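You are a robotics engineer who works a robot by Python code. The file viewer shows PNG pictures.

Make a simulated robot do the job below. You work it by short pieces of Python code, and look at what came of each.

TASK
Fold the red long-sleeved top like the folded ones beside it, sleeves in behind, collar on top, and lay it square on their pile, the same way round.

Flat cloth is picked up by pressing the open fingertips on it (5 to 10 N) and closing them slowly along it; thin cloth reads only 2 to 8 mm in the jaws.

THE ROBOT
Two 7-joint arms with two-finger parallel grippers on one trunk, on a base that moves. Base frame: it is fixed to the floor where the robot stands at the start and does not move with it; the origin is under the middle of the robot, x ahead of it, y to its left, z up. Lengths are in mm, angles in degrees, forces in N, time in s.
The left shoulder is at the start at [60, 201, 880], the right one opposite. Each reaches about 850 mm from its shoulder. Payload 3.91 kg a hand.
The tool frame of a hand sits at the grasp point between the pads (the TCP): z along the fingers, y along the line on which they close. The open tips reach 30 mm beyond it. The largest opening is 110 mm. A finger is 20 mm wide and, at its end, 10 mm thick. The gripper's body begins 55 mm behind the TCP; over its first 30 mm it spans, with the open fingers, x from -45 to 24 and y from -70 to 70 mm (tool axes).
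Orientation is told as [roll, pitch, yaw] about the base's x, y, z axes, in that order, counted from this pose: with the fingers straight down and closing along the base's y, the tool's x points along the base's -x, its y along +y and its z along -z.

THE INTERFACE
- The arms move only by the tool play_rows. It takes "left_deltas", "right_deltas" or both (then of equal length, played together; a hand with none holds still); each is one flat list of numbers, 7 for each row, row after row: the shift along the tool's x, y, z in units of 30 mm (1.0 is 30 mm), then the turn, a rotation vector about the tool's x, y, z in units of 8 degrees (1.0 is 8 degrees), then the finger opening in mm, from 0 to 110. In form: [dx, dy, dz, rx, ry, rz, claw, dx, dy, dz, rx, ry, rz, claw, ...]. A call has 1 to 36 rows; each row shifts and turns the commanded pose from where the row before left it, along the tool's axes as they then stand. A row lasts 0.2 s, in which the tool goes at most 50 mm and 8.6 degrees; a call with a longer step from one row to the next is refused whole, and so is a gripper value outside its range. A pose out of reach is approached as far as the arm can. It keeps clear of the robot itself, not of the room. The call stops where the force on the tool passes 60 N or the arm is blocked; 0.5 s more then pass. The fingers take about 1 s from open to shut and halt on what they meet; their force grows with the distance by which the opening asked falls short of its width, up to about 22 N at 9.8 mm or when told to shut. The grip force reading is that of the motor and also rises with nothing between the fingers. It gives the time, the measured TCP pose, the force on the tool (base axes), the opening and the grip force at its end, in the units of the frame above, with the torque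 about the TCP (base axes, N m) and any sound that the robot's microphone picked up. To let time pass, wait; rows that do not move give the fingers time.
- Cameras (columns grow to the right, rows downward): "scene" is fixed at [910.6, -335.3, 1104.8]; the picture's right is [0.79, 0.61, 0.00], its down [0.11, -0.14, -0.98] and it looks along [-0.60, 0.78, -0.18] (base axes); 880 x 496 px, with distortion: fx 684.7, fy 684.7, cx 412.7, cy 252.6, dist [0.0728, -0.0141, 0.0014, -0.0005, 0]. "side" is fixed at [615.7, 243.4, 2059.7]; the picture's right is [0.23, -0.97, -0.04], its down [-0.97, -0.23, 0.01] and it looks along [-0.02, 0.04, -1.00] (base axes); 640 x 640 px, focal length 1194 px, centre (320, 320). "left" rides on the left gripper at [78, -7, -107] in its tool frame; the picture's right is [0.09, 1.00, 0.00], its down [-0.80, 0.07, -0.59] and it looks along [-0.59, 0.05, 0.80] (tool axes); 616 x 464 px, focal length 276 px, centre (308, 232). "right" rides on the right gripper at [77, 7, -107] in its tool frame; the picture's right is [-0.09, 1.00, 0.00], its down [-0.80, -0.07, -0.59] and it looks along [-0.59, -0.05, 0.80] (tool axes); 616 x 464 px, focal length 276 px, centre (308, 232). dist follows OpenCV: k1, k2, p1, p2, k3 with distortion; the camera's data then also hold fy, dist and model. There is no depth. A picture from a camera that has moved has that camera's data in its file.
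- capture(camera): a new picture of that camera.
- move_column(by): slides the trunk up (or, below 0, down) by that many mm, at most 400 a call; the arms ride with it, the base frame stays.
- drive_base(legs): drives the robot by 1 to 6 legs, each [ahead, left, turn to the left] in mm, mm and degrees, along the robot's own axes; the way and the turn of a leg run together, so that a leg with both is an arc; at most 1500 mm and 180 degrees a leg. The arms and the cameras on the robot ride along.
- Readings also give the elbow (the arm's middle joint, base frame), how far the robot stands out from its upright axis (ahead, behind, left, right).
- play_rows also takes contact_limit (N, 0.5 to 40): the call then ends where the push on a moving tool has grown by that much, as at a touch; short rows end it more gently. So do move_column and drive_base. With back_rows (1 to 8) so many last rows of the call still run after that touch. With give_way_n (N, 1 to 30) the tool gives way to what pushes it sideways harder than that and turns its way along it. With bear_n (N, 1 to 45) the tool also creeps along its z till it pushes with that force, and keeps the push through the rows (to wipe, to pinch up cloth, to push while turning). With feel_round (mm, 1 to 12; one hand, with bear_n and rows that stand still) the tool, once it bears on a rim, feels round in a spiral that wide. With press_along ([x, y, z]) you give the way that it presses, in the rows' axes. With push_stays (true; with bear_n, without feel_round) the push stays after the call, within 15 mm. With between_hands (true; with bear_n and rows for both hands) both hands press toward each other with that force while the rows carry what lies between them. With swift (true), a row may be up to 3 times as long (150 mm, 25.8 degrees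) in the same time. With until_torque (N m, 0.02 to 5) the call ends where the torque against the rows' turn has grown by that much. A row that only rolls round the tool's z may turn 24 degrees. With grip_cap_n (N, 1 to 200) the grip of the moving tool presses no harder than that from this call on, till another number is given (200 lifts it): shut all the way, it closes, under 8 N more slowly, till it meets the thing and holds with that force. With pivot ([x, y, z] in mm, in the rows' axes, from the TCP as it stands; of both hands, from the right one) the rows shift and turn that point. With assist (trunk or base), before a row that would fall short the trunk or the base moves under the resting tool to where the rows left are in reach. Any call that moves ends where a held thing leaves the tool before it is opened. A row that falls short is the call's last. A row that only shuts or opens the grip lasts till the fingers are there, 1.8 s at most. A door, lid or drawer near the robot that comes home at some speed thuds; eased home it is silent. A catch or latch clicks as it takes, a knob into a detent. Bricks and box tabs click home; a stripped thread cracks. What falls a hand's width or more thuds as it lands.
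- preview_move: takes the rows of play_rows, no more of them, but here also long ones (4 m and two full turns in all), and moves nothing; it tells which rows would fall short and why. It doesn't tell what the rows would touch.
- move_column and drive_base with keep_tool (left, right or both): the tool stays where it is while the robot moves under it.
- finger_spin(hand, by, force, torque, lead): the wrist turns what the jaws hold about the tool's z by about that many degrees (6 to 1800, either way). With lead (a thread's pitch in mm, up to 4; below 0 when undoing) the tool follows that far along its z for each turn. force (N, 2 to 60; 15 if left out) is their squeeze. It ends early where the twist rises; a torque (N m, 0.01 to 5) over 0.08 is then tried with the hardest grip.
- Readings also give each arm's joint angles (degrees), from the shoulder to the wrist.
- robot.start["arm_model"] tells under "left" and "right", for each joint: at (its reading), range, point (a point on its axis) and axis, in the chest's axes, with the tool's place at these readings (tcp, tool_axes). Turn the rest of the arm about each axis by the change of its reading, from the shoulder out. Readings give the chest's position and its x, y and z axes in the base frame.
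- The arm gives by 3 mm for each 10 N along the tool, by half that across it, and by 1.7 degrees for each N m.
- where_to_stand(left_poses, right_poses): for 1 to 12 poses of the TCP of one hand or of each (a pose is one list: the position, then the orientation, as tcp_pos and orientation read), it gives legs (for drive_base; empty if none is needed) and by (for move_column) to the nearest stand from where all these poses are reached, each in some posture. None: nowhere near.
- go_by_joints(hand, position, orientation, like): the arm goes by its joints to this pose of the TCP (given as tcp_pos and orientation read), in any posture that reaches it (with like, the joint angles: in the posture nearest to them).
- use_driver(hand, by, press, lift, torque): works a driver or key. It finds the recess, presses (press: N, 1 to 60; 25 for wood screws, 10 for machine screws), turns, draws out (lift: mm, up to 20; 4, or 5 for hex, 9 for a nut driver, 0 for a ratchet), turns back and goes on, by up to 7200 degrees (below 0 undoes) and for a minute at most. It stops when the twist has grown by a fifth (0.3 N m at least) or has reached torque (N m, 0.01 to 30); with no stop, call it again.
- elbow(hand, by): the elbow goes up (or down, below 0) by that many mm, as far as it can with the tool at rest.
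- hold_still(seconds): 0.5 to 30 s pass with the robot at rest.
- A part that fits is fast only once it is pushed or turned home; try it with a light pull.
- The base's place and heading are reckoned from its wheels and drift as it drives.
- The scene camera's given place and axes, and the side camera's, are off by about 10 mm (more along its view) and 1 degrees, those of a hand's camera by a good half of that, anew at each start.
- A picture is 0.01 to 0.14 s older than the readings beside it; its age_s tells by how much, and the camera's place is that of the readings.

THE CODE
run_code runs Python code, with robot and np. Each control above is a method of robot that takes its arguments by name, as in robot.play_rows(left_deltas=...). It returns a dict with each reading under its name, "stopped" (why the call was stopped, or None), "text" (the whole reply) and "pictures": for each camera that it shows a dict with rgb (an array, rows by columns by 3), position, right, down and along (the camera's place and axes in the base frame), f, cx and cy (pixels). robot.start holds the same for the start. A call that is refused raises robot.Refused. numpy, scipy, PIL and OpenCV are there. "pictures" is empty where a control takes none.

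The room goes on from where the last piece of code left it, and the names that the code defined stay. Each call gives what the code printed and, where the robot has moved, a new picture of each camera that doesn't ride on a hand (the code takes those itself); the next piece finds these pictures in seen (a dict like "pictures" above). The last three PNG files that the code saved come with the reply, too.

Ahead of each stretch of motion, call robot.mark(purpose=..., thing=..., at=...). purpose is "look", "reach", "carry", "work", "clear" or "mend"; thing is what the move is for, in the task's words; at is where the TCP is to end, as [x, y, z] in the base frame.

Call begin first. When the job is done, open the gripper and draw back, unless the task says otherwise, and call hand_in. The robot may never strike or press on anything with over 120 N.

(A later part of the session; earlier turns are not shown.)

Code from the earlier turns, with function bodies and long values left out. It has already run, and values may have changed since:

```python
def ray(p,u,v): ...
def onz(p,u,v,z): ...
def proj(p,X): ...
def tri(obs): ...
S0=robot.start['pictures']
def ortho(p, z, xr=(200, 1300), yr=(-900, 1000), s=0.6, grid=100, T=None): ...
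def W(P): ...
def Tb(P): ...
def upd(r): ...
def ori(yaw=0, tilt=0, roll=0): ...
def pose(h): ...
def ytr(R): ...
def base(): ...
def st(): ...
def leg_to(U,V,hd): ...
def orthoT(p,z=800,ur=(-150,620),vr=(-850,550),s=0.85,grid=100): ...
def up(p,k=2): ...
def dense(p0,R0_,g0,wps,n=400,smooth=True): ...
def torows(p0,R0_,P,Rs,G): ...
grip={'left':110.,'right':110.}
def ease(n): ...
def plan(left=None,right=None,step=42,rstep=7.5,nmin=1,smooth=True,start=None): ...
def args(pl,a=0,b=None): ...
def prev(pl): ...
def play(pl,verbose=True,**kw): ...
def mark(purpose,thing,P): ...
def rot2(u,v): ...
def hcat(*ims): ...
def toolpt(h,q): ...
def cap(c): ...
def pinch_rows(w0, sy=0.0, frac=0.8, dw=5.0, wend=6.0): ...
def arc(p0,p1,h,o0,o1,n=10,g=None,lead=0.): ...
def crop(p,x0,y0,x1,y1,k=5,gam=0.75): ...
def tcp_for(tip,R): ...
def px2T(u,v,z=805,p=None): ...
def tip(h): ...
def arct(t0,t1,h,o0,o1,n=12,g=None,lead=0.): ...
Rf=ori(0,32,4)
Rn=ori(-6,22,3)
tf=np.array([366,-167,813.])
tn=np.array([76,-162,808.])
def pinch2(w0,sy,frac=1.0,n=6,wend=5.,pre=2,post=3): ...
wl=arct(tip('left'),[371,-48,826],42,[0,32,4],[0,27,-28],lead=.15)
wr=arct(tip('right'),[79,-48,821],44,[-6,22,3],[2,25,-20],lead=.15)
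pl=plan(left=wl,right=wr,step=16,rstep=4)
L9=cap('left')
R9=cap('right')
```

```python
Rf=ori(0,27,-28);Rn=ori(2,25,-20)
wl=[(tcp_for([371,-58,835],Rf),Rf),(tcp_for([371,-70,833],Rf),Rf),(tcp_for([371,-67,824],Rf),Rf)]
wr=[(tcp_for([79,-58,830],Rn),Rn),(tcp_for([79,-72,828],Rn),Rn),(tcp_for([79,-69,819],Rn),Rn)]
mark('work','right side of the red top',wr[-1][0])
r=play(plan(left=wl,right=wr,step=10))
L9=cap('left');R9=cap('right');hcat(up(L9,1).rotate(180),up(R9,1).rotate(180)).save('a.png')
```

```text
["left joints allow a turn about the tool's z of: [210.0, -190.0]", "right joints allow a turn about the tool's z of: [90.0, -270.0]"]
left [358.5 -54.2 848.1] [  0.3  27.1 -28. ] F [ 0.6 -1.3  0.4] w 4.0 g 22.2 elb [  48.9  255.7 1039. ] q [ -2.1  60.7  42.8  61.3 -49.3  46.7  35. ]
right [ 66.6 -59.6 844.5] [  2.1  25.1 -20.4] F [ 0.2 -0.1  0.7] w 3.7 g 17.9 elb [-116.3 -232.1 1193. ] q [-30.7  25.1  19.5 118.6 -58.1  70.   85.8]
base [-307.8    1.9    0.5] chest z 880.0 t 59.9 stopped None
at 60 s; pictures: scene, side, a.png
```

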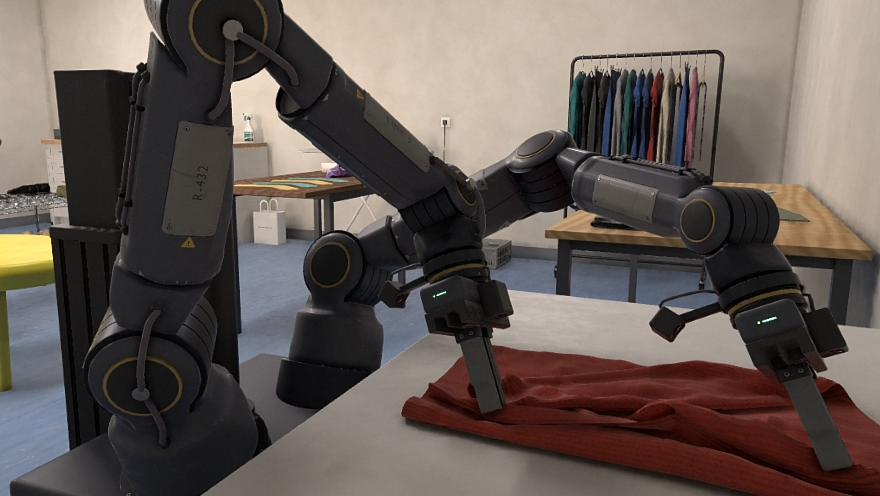

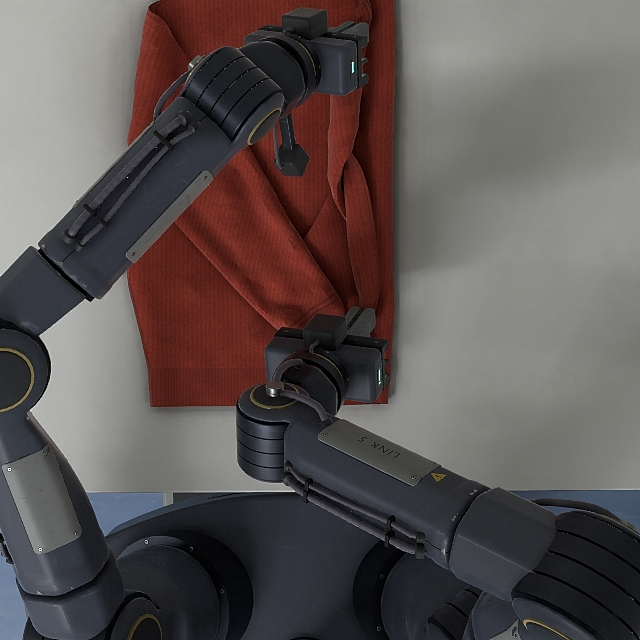

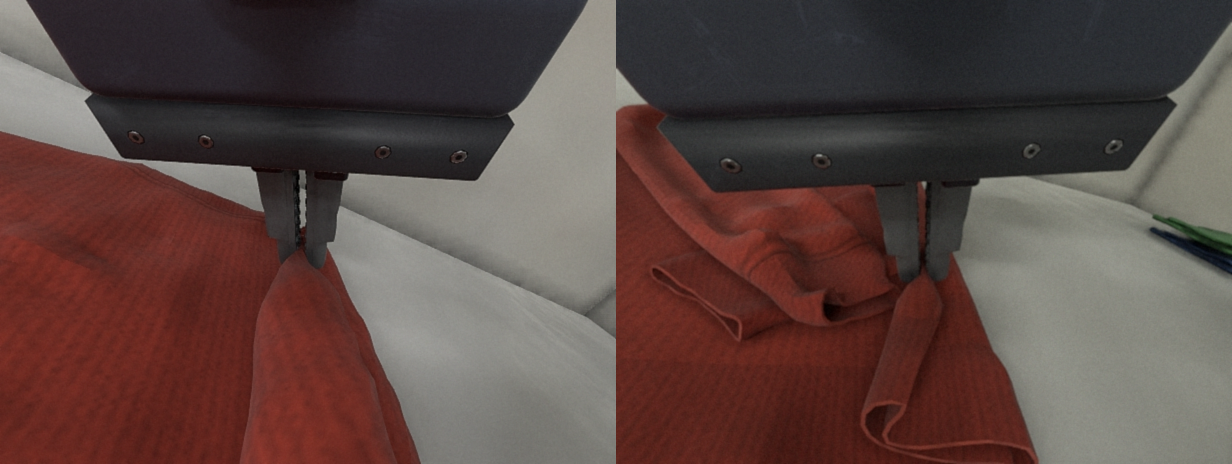

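```python
def seq(h,items,start=None):
    # items: (tip, ori, grip) one per row
    P=[tcp_for(t,R) for t,R,g in items]
    rows=torows(*(start or pose(h)),P,[i[1] for i in items],[i[2] for i in items]);grip[h]=items[-1][2]
    return rows,(P[-1],items[-1][1])
def tw(t,R,g=None): return (tcp_for(t,R),R,g)
def brush(t0,yaw,tilt,roll,sgn,z,L=58):
    it=[]
    for s,f,g in[(0,1,12),(2,.9,20),(7,.7,20),(18,.45,20),(32,.25,20),(46,.1,20),(L,0,20)]:
        it.append(([t0[0],t0[1]+sgn*s,t0[2]+(z-t0[2])*(1-f)+(6 if s==L else 0)],ori(yaw,tilt,roll*f),g))
    return it
rl,sl=seq('left',brush(tip('left'),0,27,-28,+1,821));rr,sr=seq('right',brush(tip('right'),2,25,-20,+1,816))
Rn=ori(6,22,-3)
p2=plan(left=[tw([365,15,870],ori(0,27,0),26),tw([230,175,895],ori(3,24,0),34),tw([70,178,850],Rn,36)],
        right=[tw([76,-8,860],ori(2,25,0),24),tw([110,-120,900],ori(0,27,0),36),tw([200,-190,915],ori(0,30,0),40)],start={'left':sl,'right':sr})
pl={'left':np.vstack([rl,p2['left']]),'right':np.vstack([rr,p2['right']])};prev(pl)
mark('clear','right side of the red top',tcp_for([70,178,850],Rn))
r=play(pl)
L9=cap('left');R9=cap('right');hcat(up(L9,1).rotate(180),up(R9,1).rotate(180)).save('a.png')
```

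```text
21 rows: every row is in reach
["left joints allow a turn about the tool's z of: [210.0, -130.0]", "right joints allow a turn about the tool's z of: [140.0, -200.0]"]
left [ 60.1 180.4 876.7] [ 5.8 22.2 -3.3] F [ 0.6 -0.   0.6] w 36.9 g 0.1 elb [-269.9  315.9 1199. ] q [ 13.5  -4.   33.1 126.4 -31.6  45.1  40.6]
right [ 185.6 -190.8  940.2] [ 0.2 29.6 -0.2] F [-0.2 -0.1  0.6] w 39.1 g 0.1 elb [-195.6 -308.4 1196. ] q [ -4.    7.4  11.7 103.7 -36.3  49.   29.9]
base [-307.8    1.9    0.5] chest z 879.7 t 65.0 stopped None
at 65 s; pictures: scene, side, a.png
```

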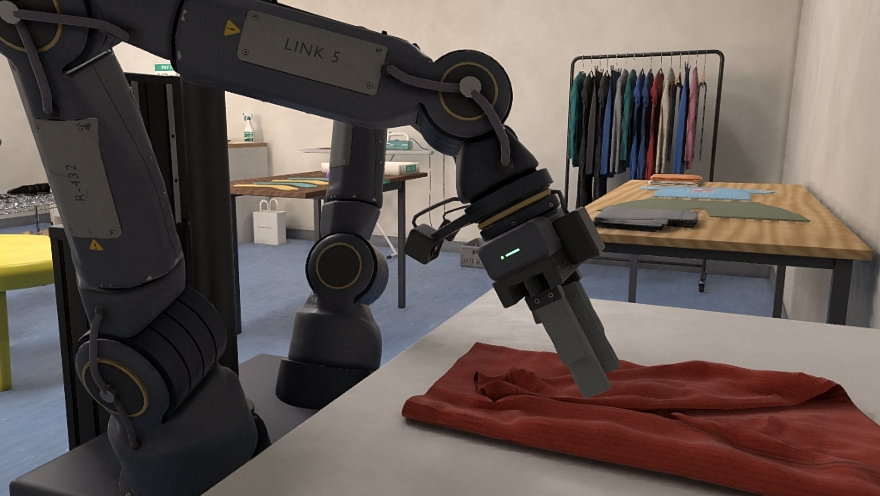

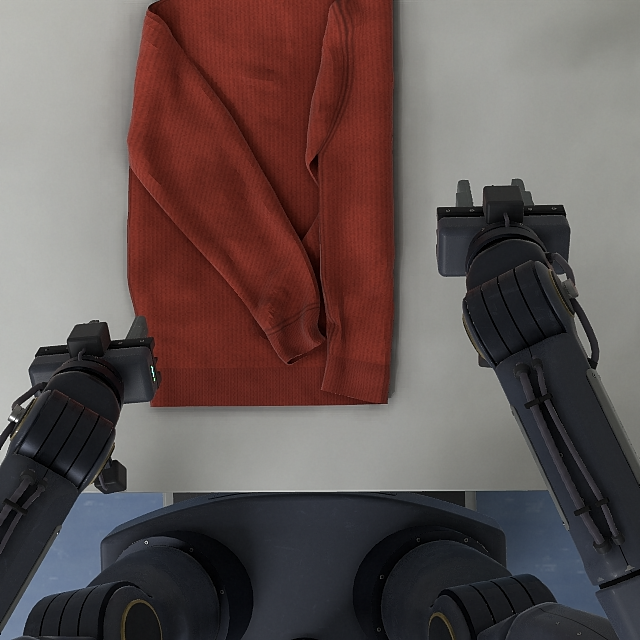

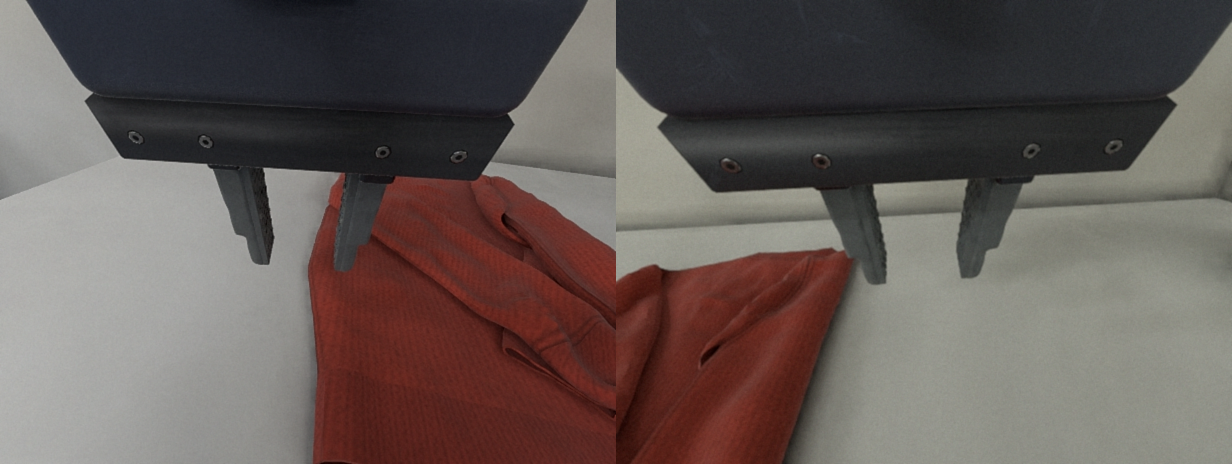

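```python
def redmask(p):
    a=p['rgb'].astype(int);return ((a[...,0]-a[...,1]>28)&(a[...,0]>1.45*a[...,1]))
def edges(p,vs,z=806):
    m=redmask(p)
    for v in vs:
        u=np.where(m[v])[0]
        if len(u): print(v,px2T(u.min()-.5,v,z,p)[:2],px2T(u.max()+.5,v,z,p)[:2])
sd=cap('side');edges(sd,[5,20,40,60,80,120,160,200,240,280,300,315,400]);edges(S0['side'],[300,315,333,370,400])
Rf=ori(0,32,-4);Rn=ori(6,22,-3)
tf=np.array([366,165,813.]);tn=np.array([76,162,808.])
pl=plan(right=[tw([300,20,900],ori(0,33,-2),42),tw(tf+[-10,0,42],Rf,42)],left=[tw(tn+[-2,4,25],Rn,36)]);prev(pl)
mark('reach','left side of the red top',tcp_for(tf+[-10,0,42],Rf))
r=play(pl)
L9=cap('left');R9=cap('right');hcat(orthoT(R9,z=810,ur=(280,480),vr=(60,260),s=3.2,grid=20),up(R9,1).rotate(180)).save('a.png')
hcat(orthoT(L9,z=803,ur=(-20,180),vr=(60,260),s=3.2,grid=20),up(L9,1).rotate(180)).save('b.png')
```

```text
5 [423.8 157.7] [419.6 -95.6]
20 [408.2 166.3] [404.  -95.6]
40 [387.3 169.7] [383.1 -95.4]
60 [366.3 173. ] [362.3 -95.3]
80 [345.4 176.4] [341.5 -96.2]
120 [303.3 181. ] [299.8 -93.9]
160 [261.2 183.5] [258.  -93.7]
200 [219.1 185. ] [216.2 -94.5]
240 [176.9 186.4] [174.4 -95.3]
280 [134.6 185.7] [132.6 -94. ]
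300 [113.4 181.6] [111.6 -93.9]
315 [ 97.5 177.5] [ 95.9 -94.9]
400 [  7.5 162.3] [  6.7 -87. ]
300 [113.4 183.8] [ 111.  -179.4]
315 [ 97.5 179.6] [  95.4 -176.3]
333 [ 78.5 175.5] [  76.6 -172. ]
370 [ 39.3 166.3] [  37.9 -163.5]
400 [  7.5 164.4] [   6.5 -161.3]
12 rows: every row is in reach
["left joints allow a turn about the tool's z of: [220.0, -120.0]", "right joints allow a turn about the tool's z of: [120.0, -220.0]"]
left [ 62.4 166.9 860.7] [ 6.1 21.8 -2.8] F [0.2 0.4 0.4] w 36.9 g 0.0 elb [-244.7  322.1 1198. ] q [ 12.    0.4  35.2 127.5 -38.1  44.5  50. ]
right [341.  167.7 882.1] [-0.3 32.  -3.7] F [-0.3 -0.5  0.3] w 42.2 g 0.1 elb [  12.4  -42.1 1043. ] q [-37.8  72.8  12.   29.3 -52.3  73.5  50.3]
base [-307.8    1.9    0.5] chest z 880.5 t 67.9 stopped None
at 68 s; pictures: scene, side, a.png, b.png
```

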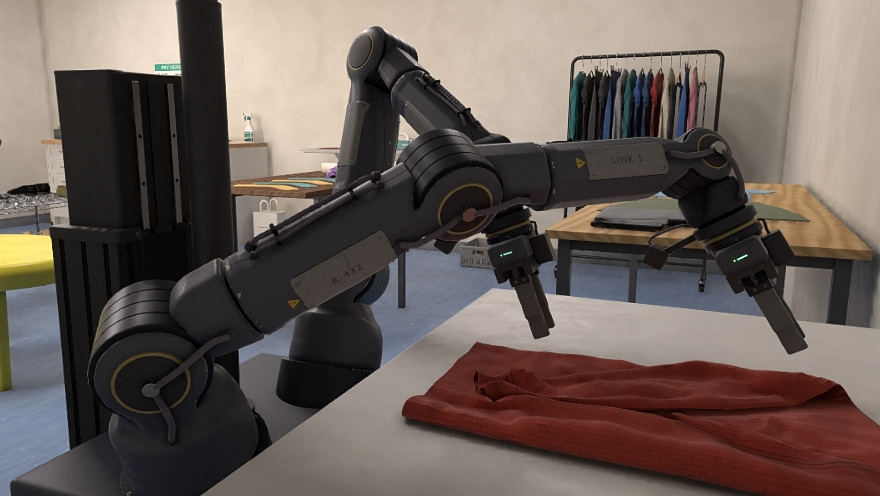

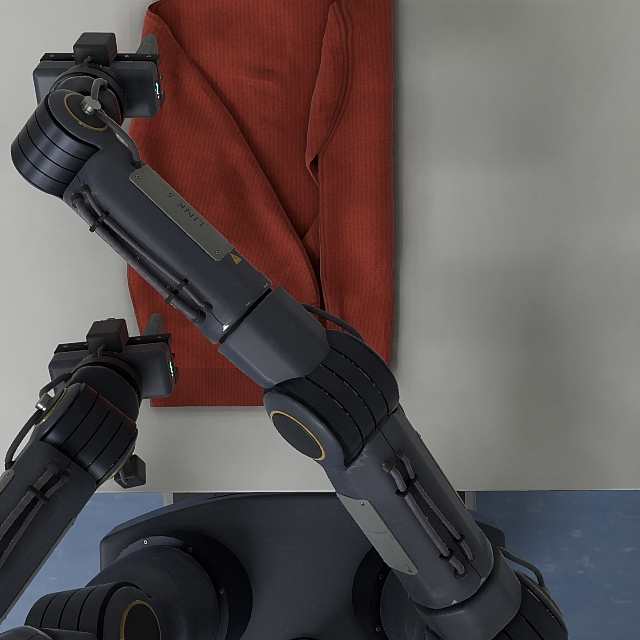

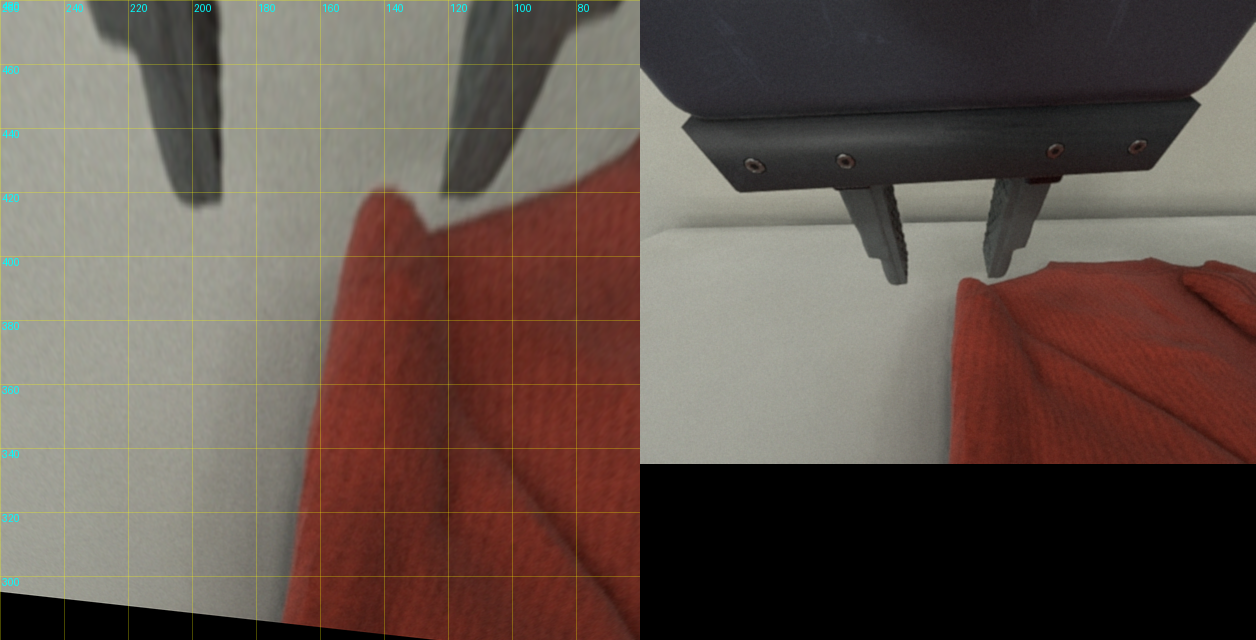

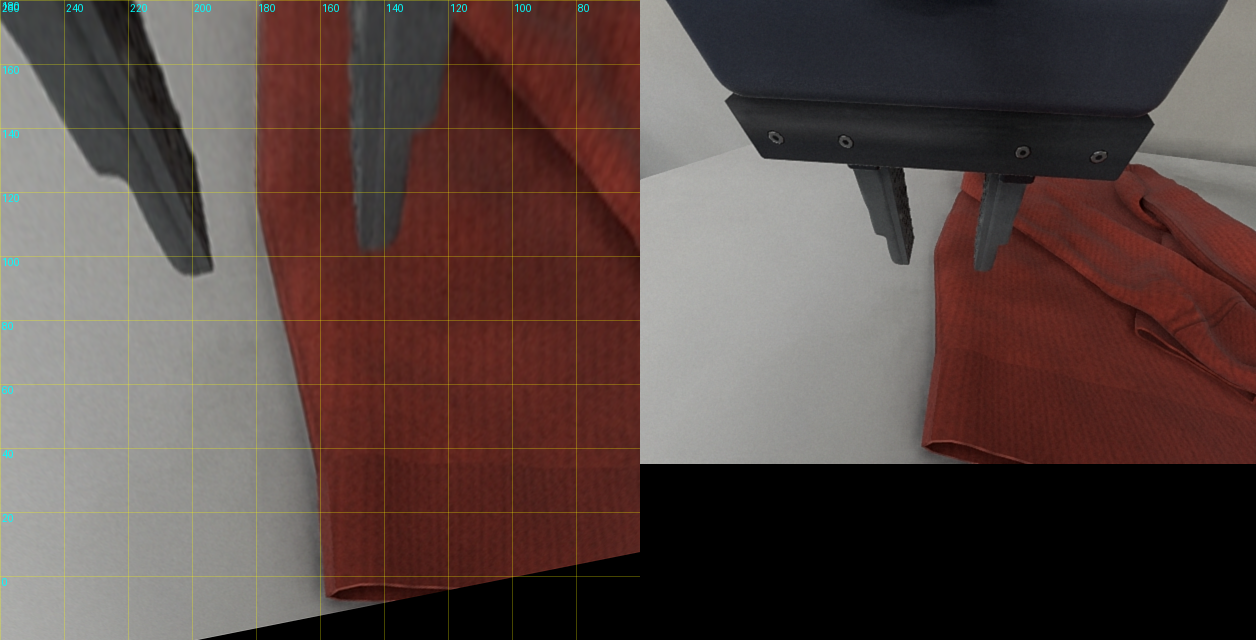

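```python
tf=np.array([364,149,812.]);tn=np.array([74,155.5,807.])
pl=plan(right=[tw(tf+[-2,0,18],Rf,40),tw(tf,Rf,40)],left=[tw(tn+[0,0,10],Rn,36),tw(tn,Rn,36)],step=14)
mark('reach','left side of the red top',tcp_for(tn,Rn))
r=play(pl,verbose=False)
La=cap('left');Ra=cap('right')
r=play({'right':pinch2(40,-1,0.9),'left':pinch2(36,-1,1.0)},bear_n=7)
L9=cap('left');R9=cap('right');hcat(crop(L9,170,100,450,330,2).rotate(180),crop(R9,170,100,450,330,2).rotate(180)).save('b.png')
hcat(crop(La,170,100,450,330,2).rotate(180),crop(Ra,170,100,450,330,2).rotate(180)).save('a.png')
print(tip('left'),tip('right'))
```

```text
["left joints allow a turn about the tool's z of: [250.0, -110.0]", "right joints allow a turn about the tool's z of: [120.0, -230.0]"]
["left joints allow a turn about the tool's z of: [250.0, -110.0]", "right joints allow a turn about the tool's z of: [120.0, -230.0]"]
left [ 66.6 140.3 833.3] [ 5.8 22.1 -3. ] F [-0.1  1.2  7.9] w 3.7 g 22.0 elb [-198.1  327.2 1192. ] q [  7.6   8.3  35.7 129.  -49.4  42.7  64.7]
right [352.4 136.4 833.5] [-0.  32.6 -4. ] F [-0.6  1.3  7.9] w 4.0 g 8.6 elb [  25.6  -72.1 1047. ] q [-32.7  70.1  12.1  42.1 -56.1  64.4  55.5]
base [-307.8    1.9    0.5] chest z 880.0 t 71.7 stopped None
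[ 78.  139.9 805.5] [368.6 134.3 808.3]
at 72 s; pictures: scene, side, b.png, a.png
```

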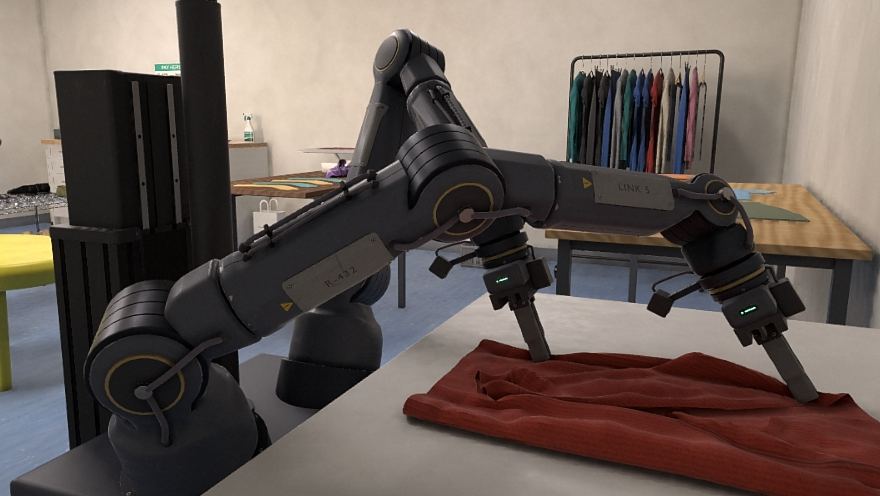

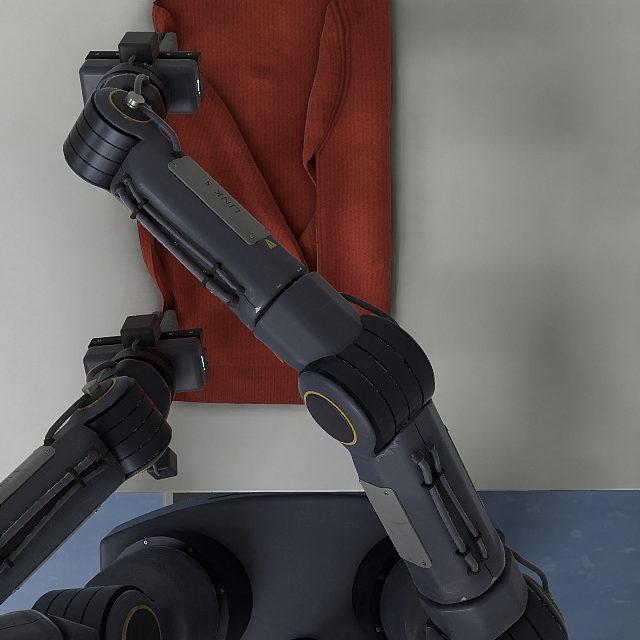

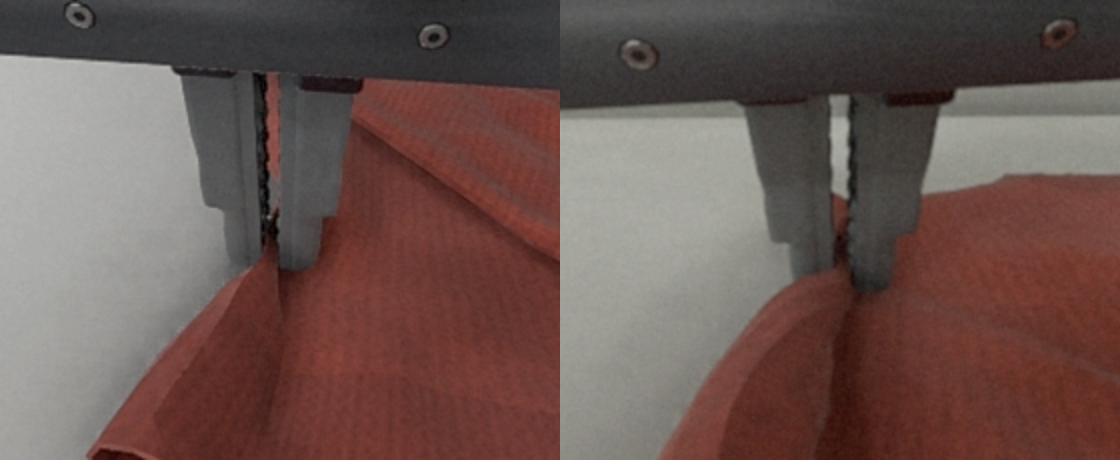

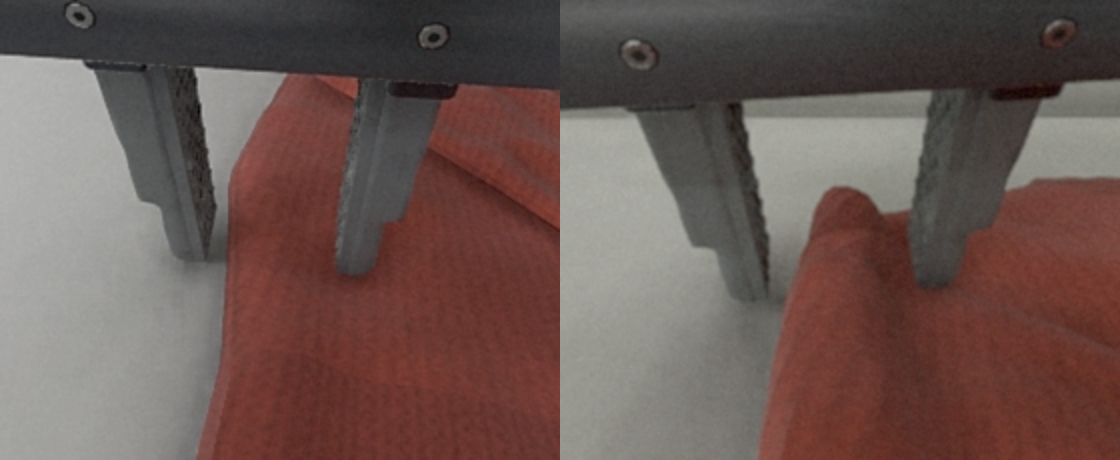

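```python
wr=arct(tip('right'),[369.5,67,825],34,[0,32,-4],[0,27,28],lead=.15);wl=arct(tip('left'),[77,74,820],36,[6,22,-3],[-2,25,20],lead=.15)
pl=plan(left=wl,right=wr,step=14,rstep=4);prev(pl)
mark('work','left side of the red top',wl[-1][0])
r=play(pl)
L9=cap('left');R9=cap('right');hcat(up(L9,1).rotate(180),up(R9,1).rotate(180)).save('a.png')
sd=cap('side');edges(sd,[5,20,60,120,160,200,240,280,300,400])
```

```text
13 rows: every row is in reach
["left joints allow a turn about the tool's z of: [270.0, -90.0]", "right joints allow a turn about the tool's z of: [190.0, -210.0]"]
left [ 64.2  63.6 843.2] [-2.2 25.  20.1] F [0.8 0.9 1.5] w 3.4 g 22.4 elb [ -88.3  258.3 1175. ] q [-18.7  29.6  36.2 117.9 -63.1  76.3  89.5]
right [358.5  50.8 846. ] [ 0.1 26.7 27.9] F [-0.4 -0.2  0. ] w 3.7 g 7.9 elb [  40.5 -243.5 1062. ] q [ -3.1  56.1  33.1  63.6 -37.3  43.   29.1]
base [-307.8    1.9    0.5] chest z 879.9 t 74.7 stopped None
5 [423.1 116.4] [419.6 -92.5]
20 [407.4 116.5] [404.  -92.4]
60 [365.5 119. ] [362.4 -92.2]
120 [302.5 116.3] [301.2  18.2]
160 [260.5 117.7] [258.7 -37.2]
200 [218.4 119.1] [216.5 -72.5]
240 [176.3 118.4] [174.4 -92.2]
280 [134.1 118.7] [132.6 -91.9]
300 [113.  114.7] [111.6 -90.8]
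400 [  7.4 115.5] [  6.7 -81.8]
at 75 s; pictures: scene, side, a.png
```

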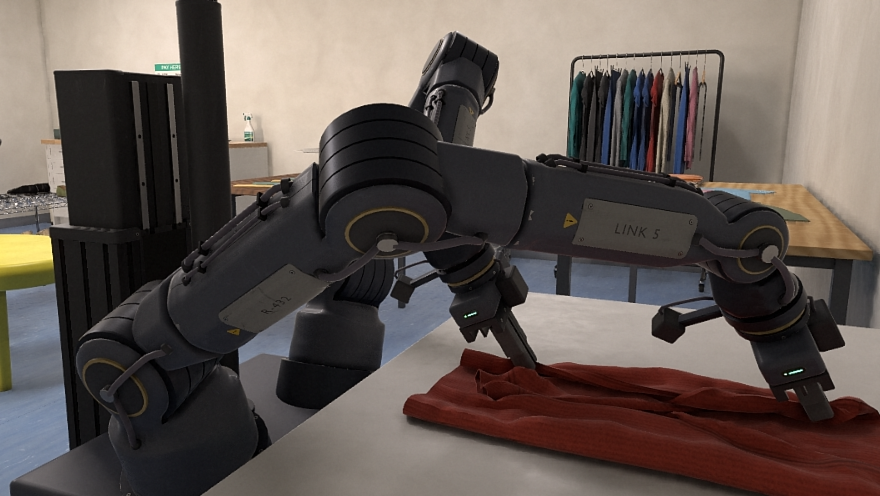

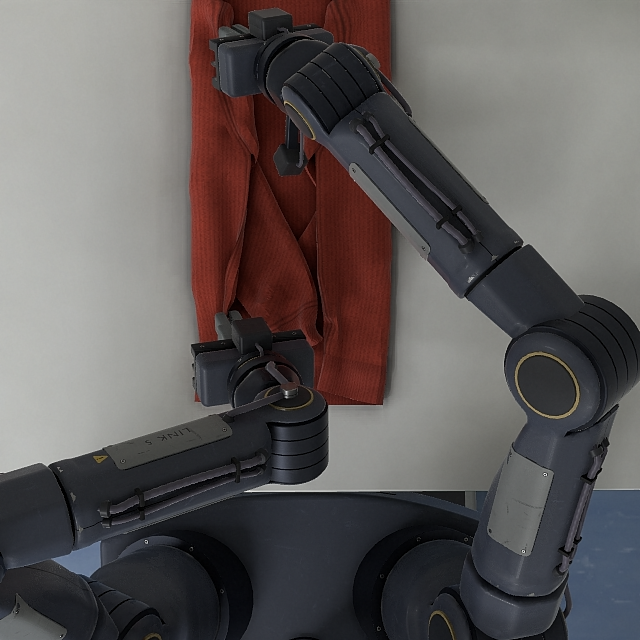

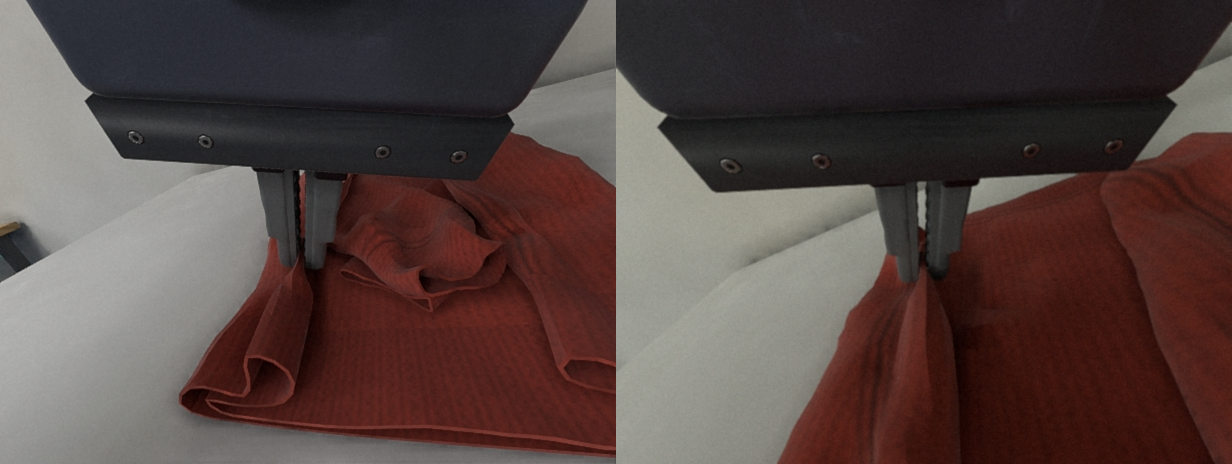

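```python
Rf=ori(0,27,28);Rn=ori(-2,25,20)
tR=np.array([369.5,50,825.]);tL=np.array([77,61,820.])
mark('work','left side of the red top',tcp_for(tL,Rn))
rl0,sl=seq('left',[(tL+[0,9,3],Rn,0),(tL+[0,3,2],Rn,0),(tL,Rn,0)]);rr0,sr=seq('right',[(tR+[0,11,3],Rf,0),(tR+[0,4,2],Rf,0),(tR,Rf,0)])
rl,sl=seq('left',brush(tL,-2,25,20,-1,816),sl);rr,sr=seq('right',brush(tR,0,27,28,-1,821),sr)
p2=plan(right=[tw([362,-15,872],ori(0,27,0),26),tw([230,-165,900],ori(0,22,0),34),tw([90,-200,900],ori(0,15,0),40)],
        left=[tw([72,0,862],ori(0,25,0),24),tw([60,110,895],ori(0,20,0),36),tw([60,205,900],ori(0,15,0),40)],start={'left':sl,'right':sr})
pl={'left':np.vstack([rl0,rl,p2['left']]),'right':np.vstack([rr0,rr,p2['right']])};prev(pl)
r=play(pl)
L9=cap('left');R9=cap('right');hcat(up(L9,1).rotate(180),up(R9,1).rotate(180)).save('a.png')
sd=cap('side');edges(sd,[5,20,60,120,160,200,240,280,300,360,400])
```

```text
23 rows: every row is in reach
["left joints allow a turn about the tool's z of: [190.0, -190.0]", "right joints allow a turn about the tool's z of: [150.0, -190.0]"]
left [ 51.8 205.1 928.7] [ 0.1 14.8 -0. ] F [ 0.4 -0.3  0.7] w 39.4 g 0.0 elb [-286.3  311.7 1199. ] q [ 13.9  -6.9  30.9 115.6 -21.9  63.   22.6]
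right [  81.5 -199.6  929.1] [ 0.1 14.9 -0.1] F [-0.1 -0.4  0.4] w 40.6 g 0.0 elb [-254.3 -312.7 1198. ] q [  3.3  -2.7  19.2 111.8 -25.2  63.3  23.8]
base [-307.8    1.9    0.5] chest z 879.9 t 84.8 stopped None
5 [423.1 112.2] [419.6 -92.5]
20 [407.4 112.3] [404.  -92.4]
60 [365.4 113.7] [362.3 -93.2]
120 [302.5 113.1] [299.8 -91.8]
160 [260.4 112.4] [258.1 -91.6]
200 [218.3 112.7] [216.3 -92.4]
240 [176.2 112. ] [174.4 -94.3]
280 [134.  109.2] [132.6 -93. ]
300 [112.9 106.2] [111.6 -92.9]
360 [ 49.6 101.4] [ 48.7 -89.4]
400 [  7.3 101.7] [  6.7 -84.9]
at 85 s; pictures: scene, side, a.png
```

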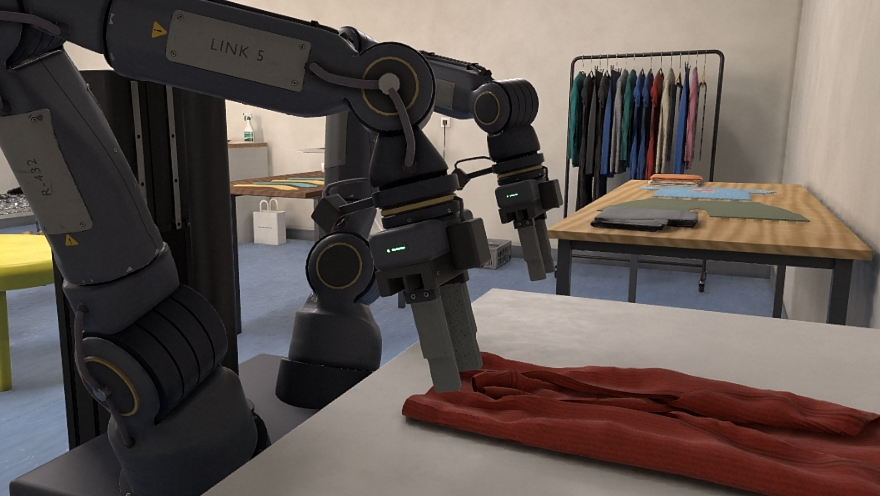

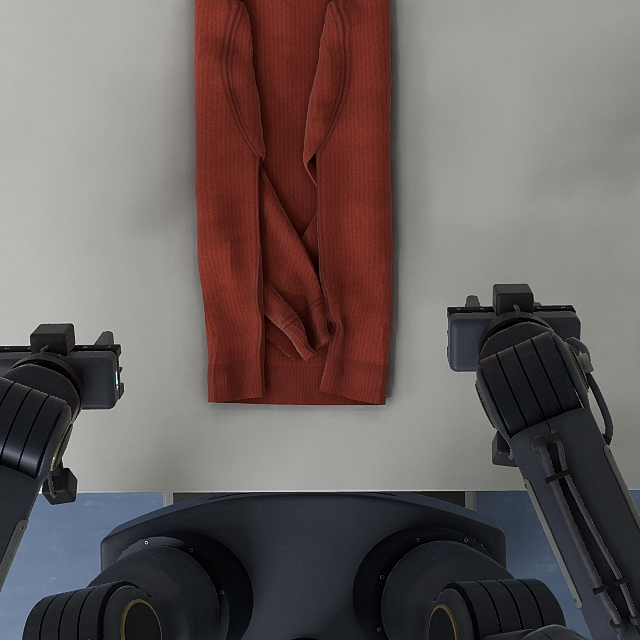

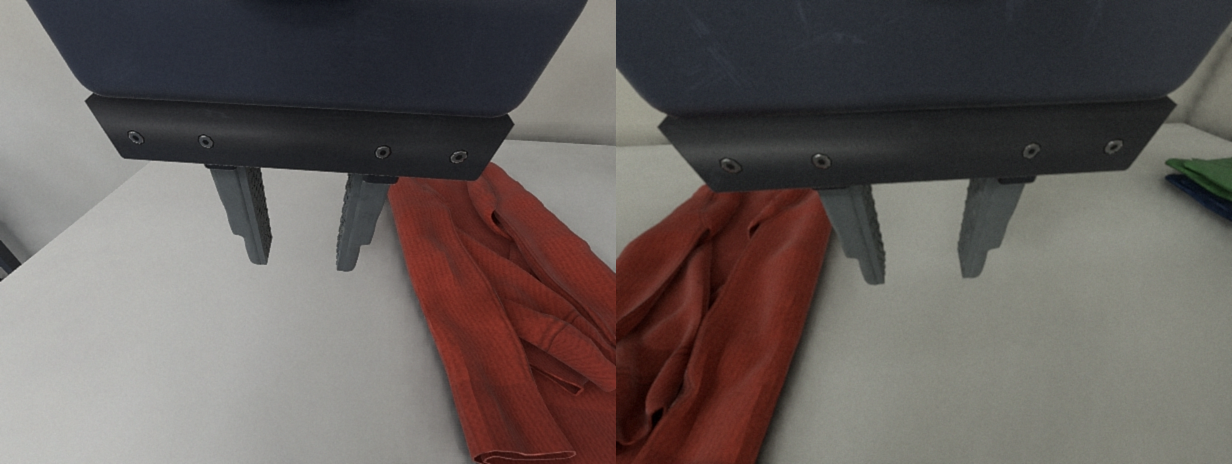

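```python
RL=ori(-90,10,4);RR=ori(90,10,-4)
tL=np.array([8,76,807.]);tR=np.array([8,-68,807.])
pl=plan(left=[tw(tL+[0,6,32],RL,38)],right=[tw(tR+[0,-6,32],RR,38)]);prev(pl)
mark('reach','hem of the red top',tcp_for(tR,RR))
r=play(pl)
L9=cap('left');R9=cap('right')
hcat(orthoT(L9,z=805,ur=(-60,100),vr=(0,160),s=4,grid=20),orthoT(R9,z=805,ur=(-60,100),vr=(-160,0),s=4,grid=20)).save('a.png')
hcat(up(L9,1).rotate(180),up(R9,1).rotate(180)).save('b.png')
```

```text
14 rows: every row is in reach
["left joints allow a turn about the tool's z of: [180.0, -220.0]", "right joints allow a turn about the tool's z of: [220.0, -120.0]"]
left [  6.2  86.7 868.7] [-90.  10.   4.] F [ 0.1 -0.1  0. ] w 39.4 g 0.0 elb [-213.9  321.8 1196. ] q [  0.9   5.7  34.7 122.2 -16.5  56.5 -47.7]
right [  6.3 -79.3 868.3] [90.1 10.3 -4.1] F [ 0.  -0.3  0.1] w 37.8 g 0.1 elb [-217.7 -310.3 1198. ] q [ -7.    3.7  24.7 123.2 -14.7  55.9 -49.4]
base [-307.8    1.9    0.5] chest z 879.9 t 88.0 stopped None
at 88 s; pictures: scene, side, a.png, b.png
```

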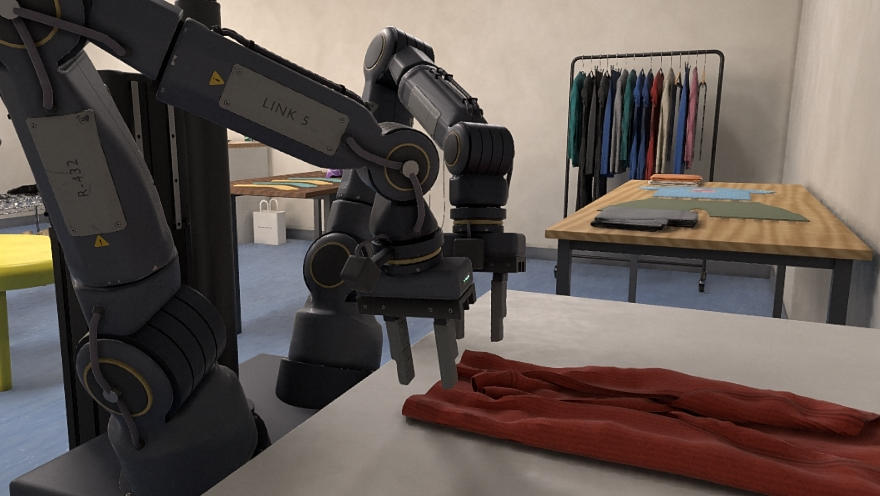

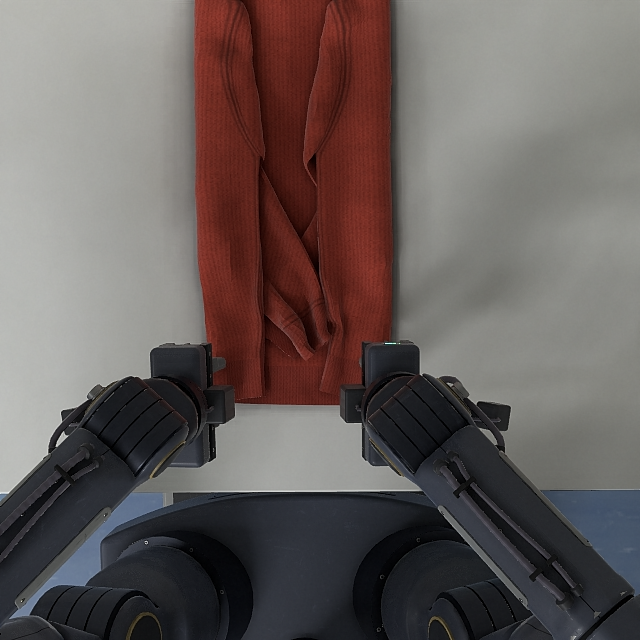

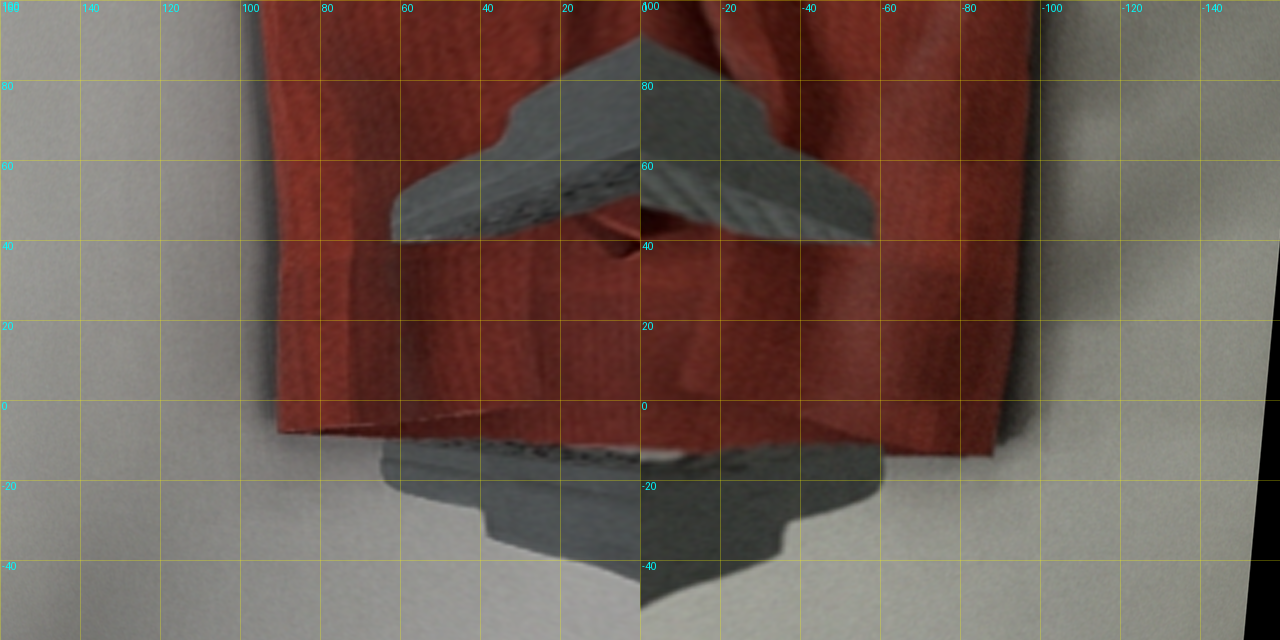

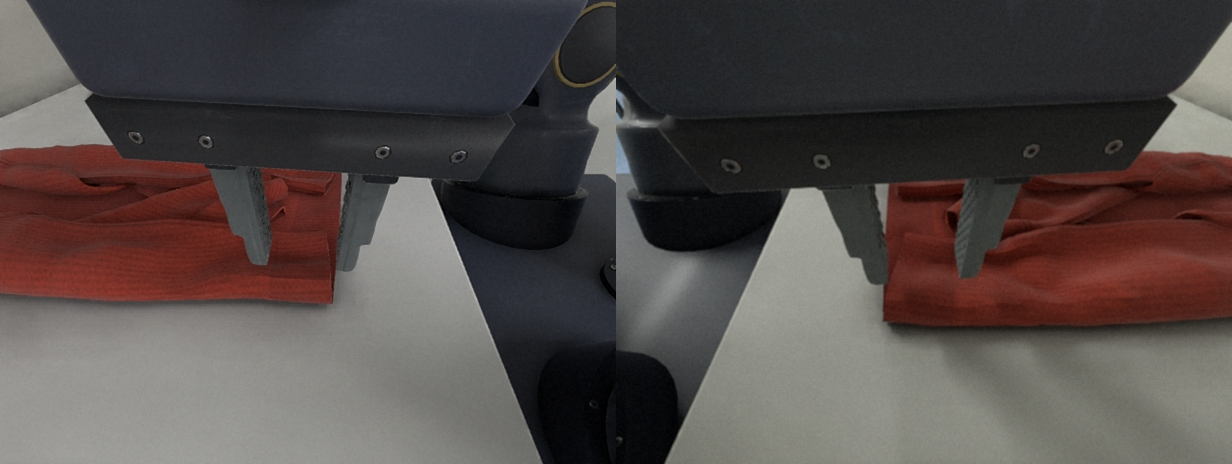

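```python
RL=ori(-90,10,4);RR=ori(90,10,-4)
tL=np.array([6,71,806.5]);tR=np.array([2,-70,806.5])
pl=plan(left=[tw(tL+[0,0,14],RL,40),tw(tL,RL,40)],right=[tw(tR+[0,0,14],RR,40),tw(tR,RR,40)],step=14)
mark('reach','hem of the red top',tcp_for(tR,RR))
r=play(pl,verbose=False)
La=cap('left');Ra=cap('right')
r=play({'left':pinch2(40,+1,1.0),'right':pinch2(40,-1,1.0)},bear_n=7)
L9=cap('left');R9=cap('right');hcat(crop(L9,170,100,450,330,2).rotate(180),crop(R9,170,100,450,330,2).rotate(180)).save('b.png')
hcat(crop(La,170,100,450,330,2).rotate(180),crop(Ra,170,100,450,330,2).rotate(180)).save('a.png')
print(tip('left'),tip('right'))
```

```text
["left joints allow a turn about the tool's z of: [180.0, -220.0]", "right joints allow a turn about the tool's z of: [220.0, -130.0]"]
["left joints allow a turn about the tool's z of: [170.0, -220.0]", "right joints allow a turn about the tool's z of: [220.0, -130.0]"]
left [ 21.3  75.4 834.3] [-90.    9.9   4.1] F [-1.3 -1.5  6.6] w 7.8 g 11.2 elb [-165.1  323.3 1187. ] q [  3.   14.   37.4 123.1 -24.9  50.8 -40.6]
right [ 17.3 -74.1 834.2] [89.8  9.6 -4.1] F [-1.   0.5  6.3] w 4.0 g 21.8 elb [-181.1 -303.8 1196. ] q [ -7.3   9.9  23.5 124.9 -20.1  49.5 -45.3]
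base [-307.9    1.9    0.5] chest z 880.2 t 91.8 stopped None
[ 23.4  70.3 804.8] [ 19.5 -69.1 804.7]
at 92 s; pictures: scene, side, b.png, a.png
```

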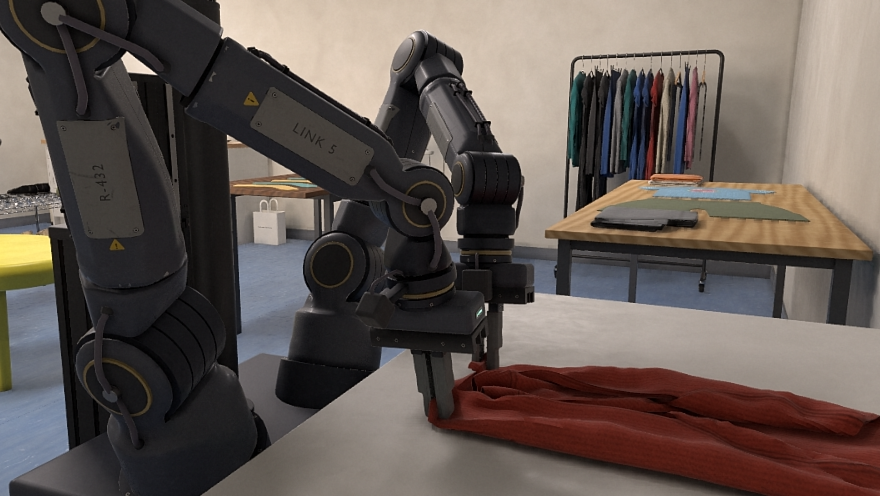

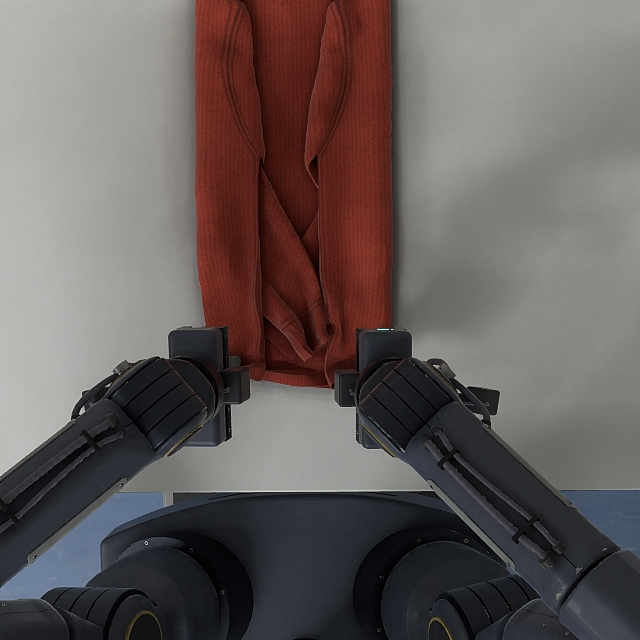

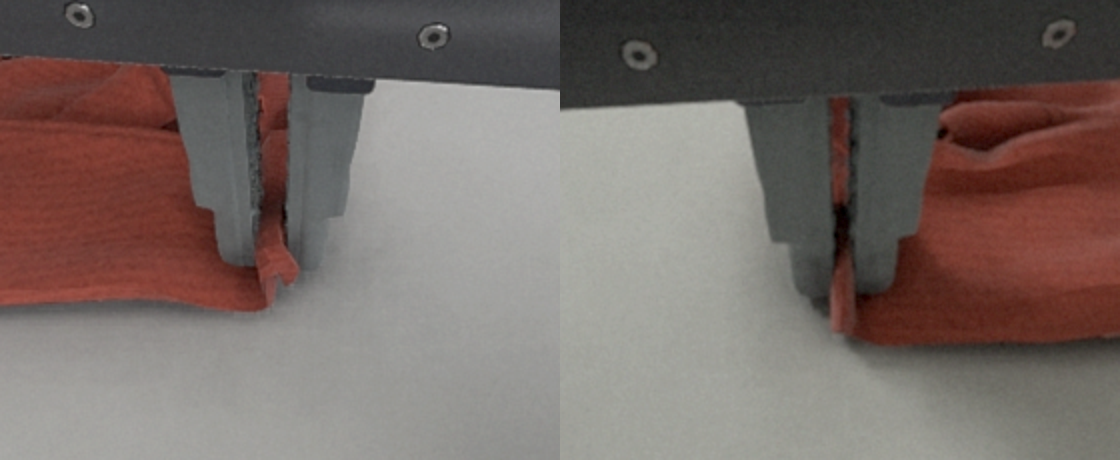

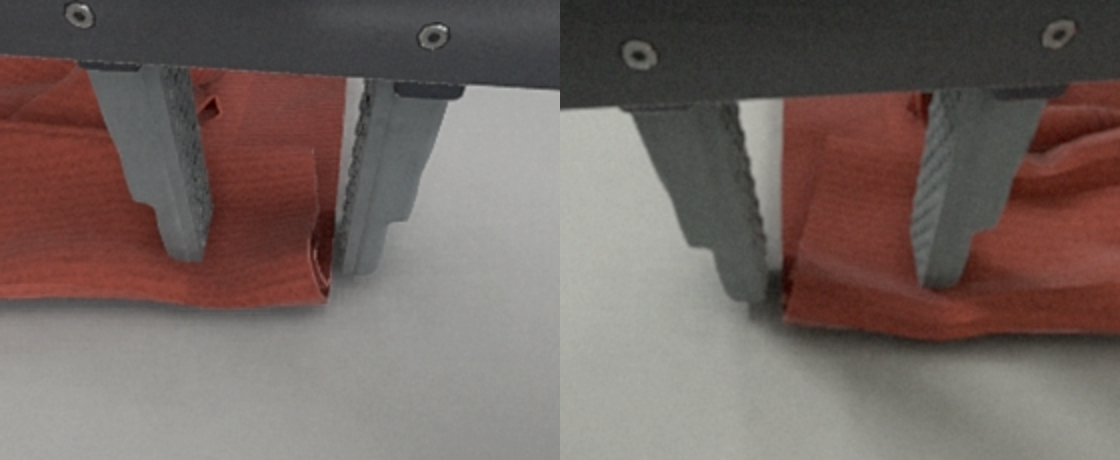

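```python
wl=arct(tip('left'),[404,71,838],150,[-90,10,4],[-90,10,16],lead=.3);wr=arct(tip('right'),[401,-69.5,838],150,[90,10,-4],[90,10,-16],lead=.3)
pl=plan(left=wl,right=wr,step=28);prev(pl)
mark('work','hem of the red top',wr[-1][0])
r=play(pl)
L9=cap('left');R9=cap('right');hcat(up(L9,1).rotate(180),up(R9,1).rotate(180)).save('a.png')
sd=cap('side');m=redmask(sd)
for u in(215,250,295,340,375):
    v=np.where(m[:,u])[0]
    if len(v):print(px2T(u,v.max()+.5,815))
```

```text
21 rows: every row is in reach
["left joints allow a turn about the tool's z of: [110.0, -250.0]", "right joints allow a turn about the tool's z of: [260.0, -110.0]"]
left [396.2  76.4 863. ] [-89.8  10.2  16. ] F [-0.  -0.9  0.1] w 6.5 g 8.8 elb [  50.   234.8 1042. ] q [ -6.   61.7  29.8  37.6 -41.7  74.1 -65.2]
right [393.1 -74.5 862.4] [ 90.2  10.3 -15.6] F [-0.4  0.1  0.7] w 4.0 g 22.3 elb [  43.7 -221.7 1063. ] q [ -7.2  57.7  17.6  41.3 -30.   70.9 -68.5]
base [-307.8    1.9    0.5] chest z 880.7 t 96.5 stopped None
[247.1  90.7 815. ]
[247.7  54.  815. ]
[250.3   6.9 815. ]
[250.8 -40.  815. ]
[253.5 -76.4 815. ]
at 98 s; pictures: scene, side, a.png
```

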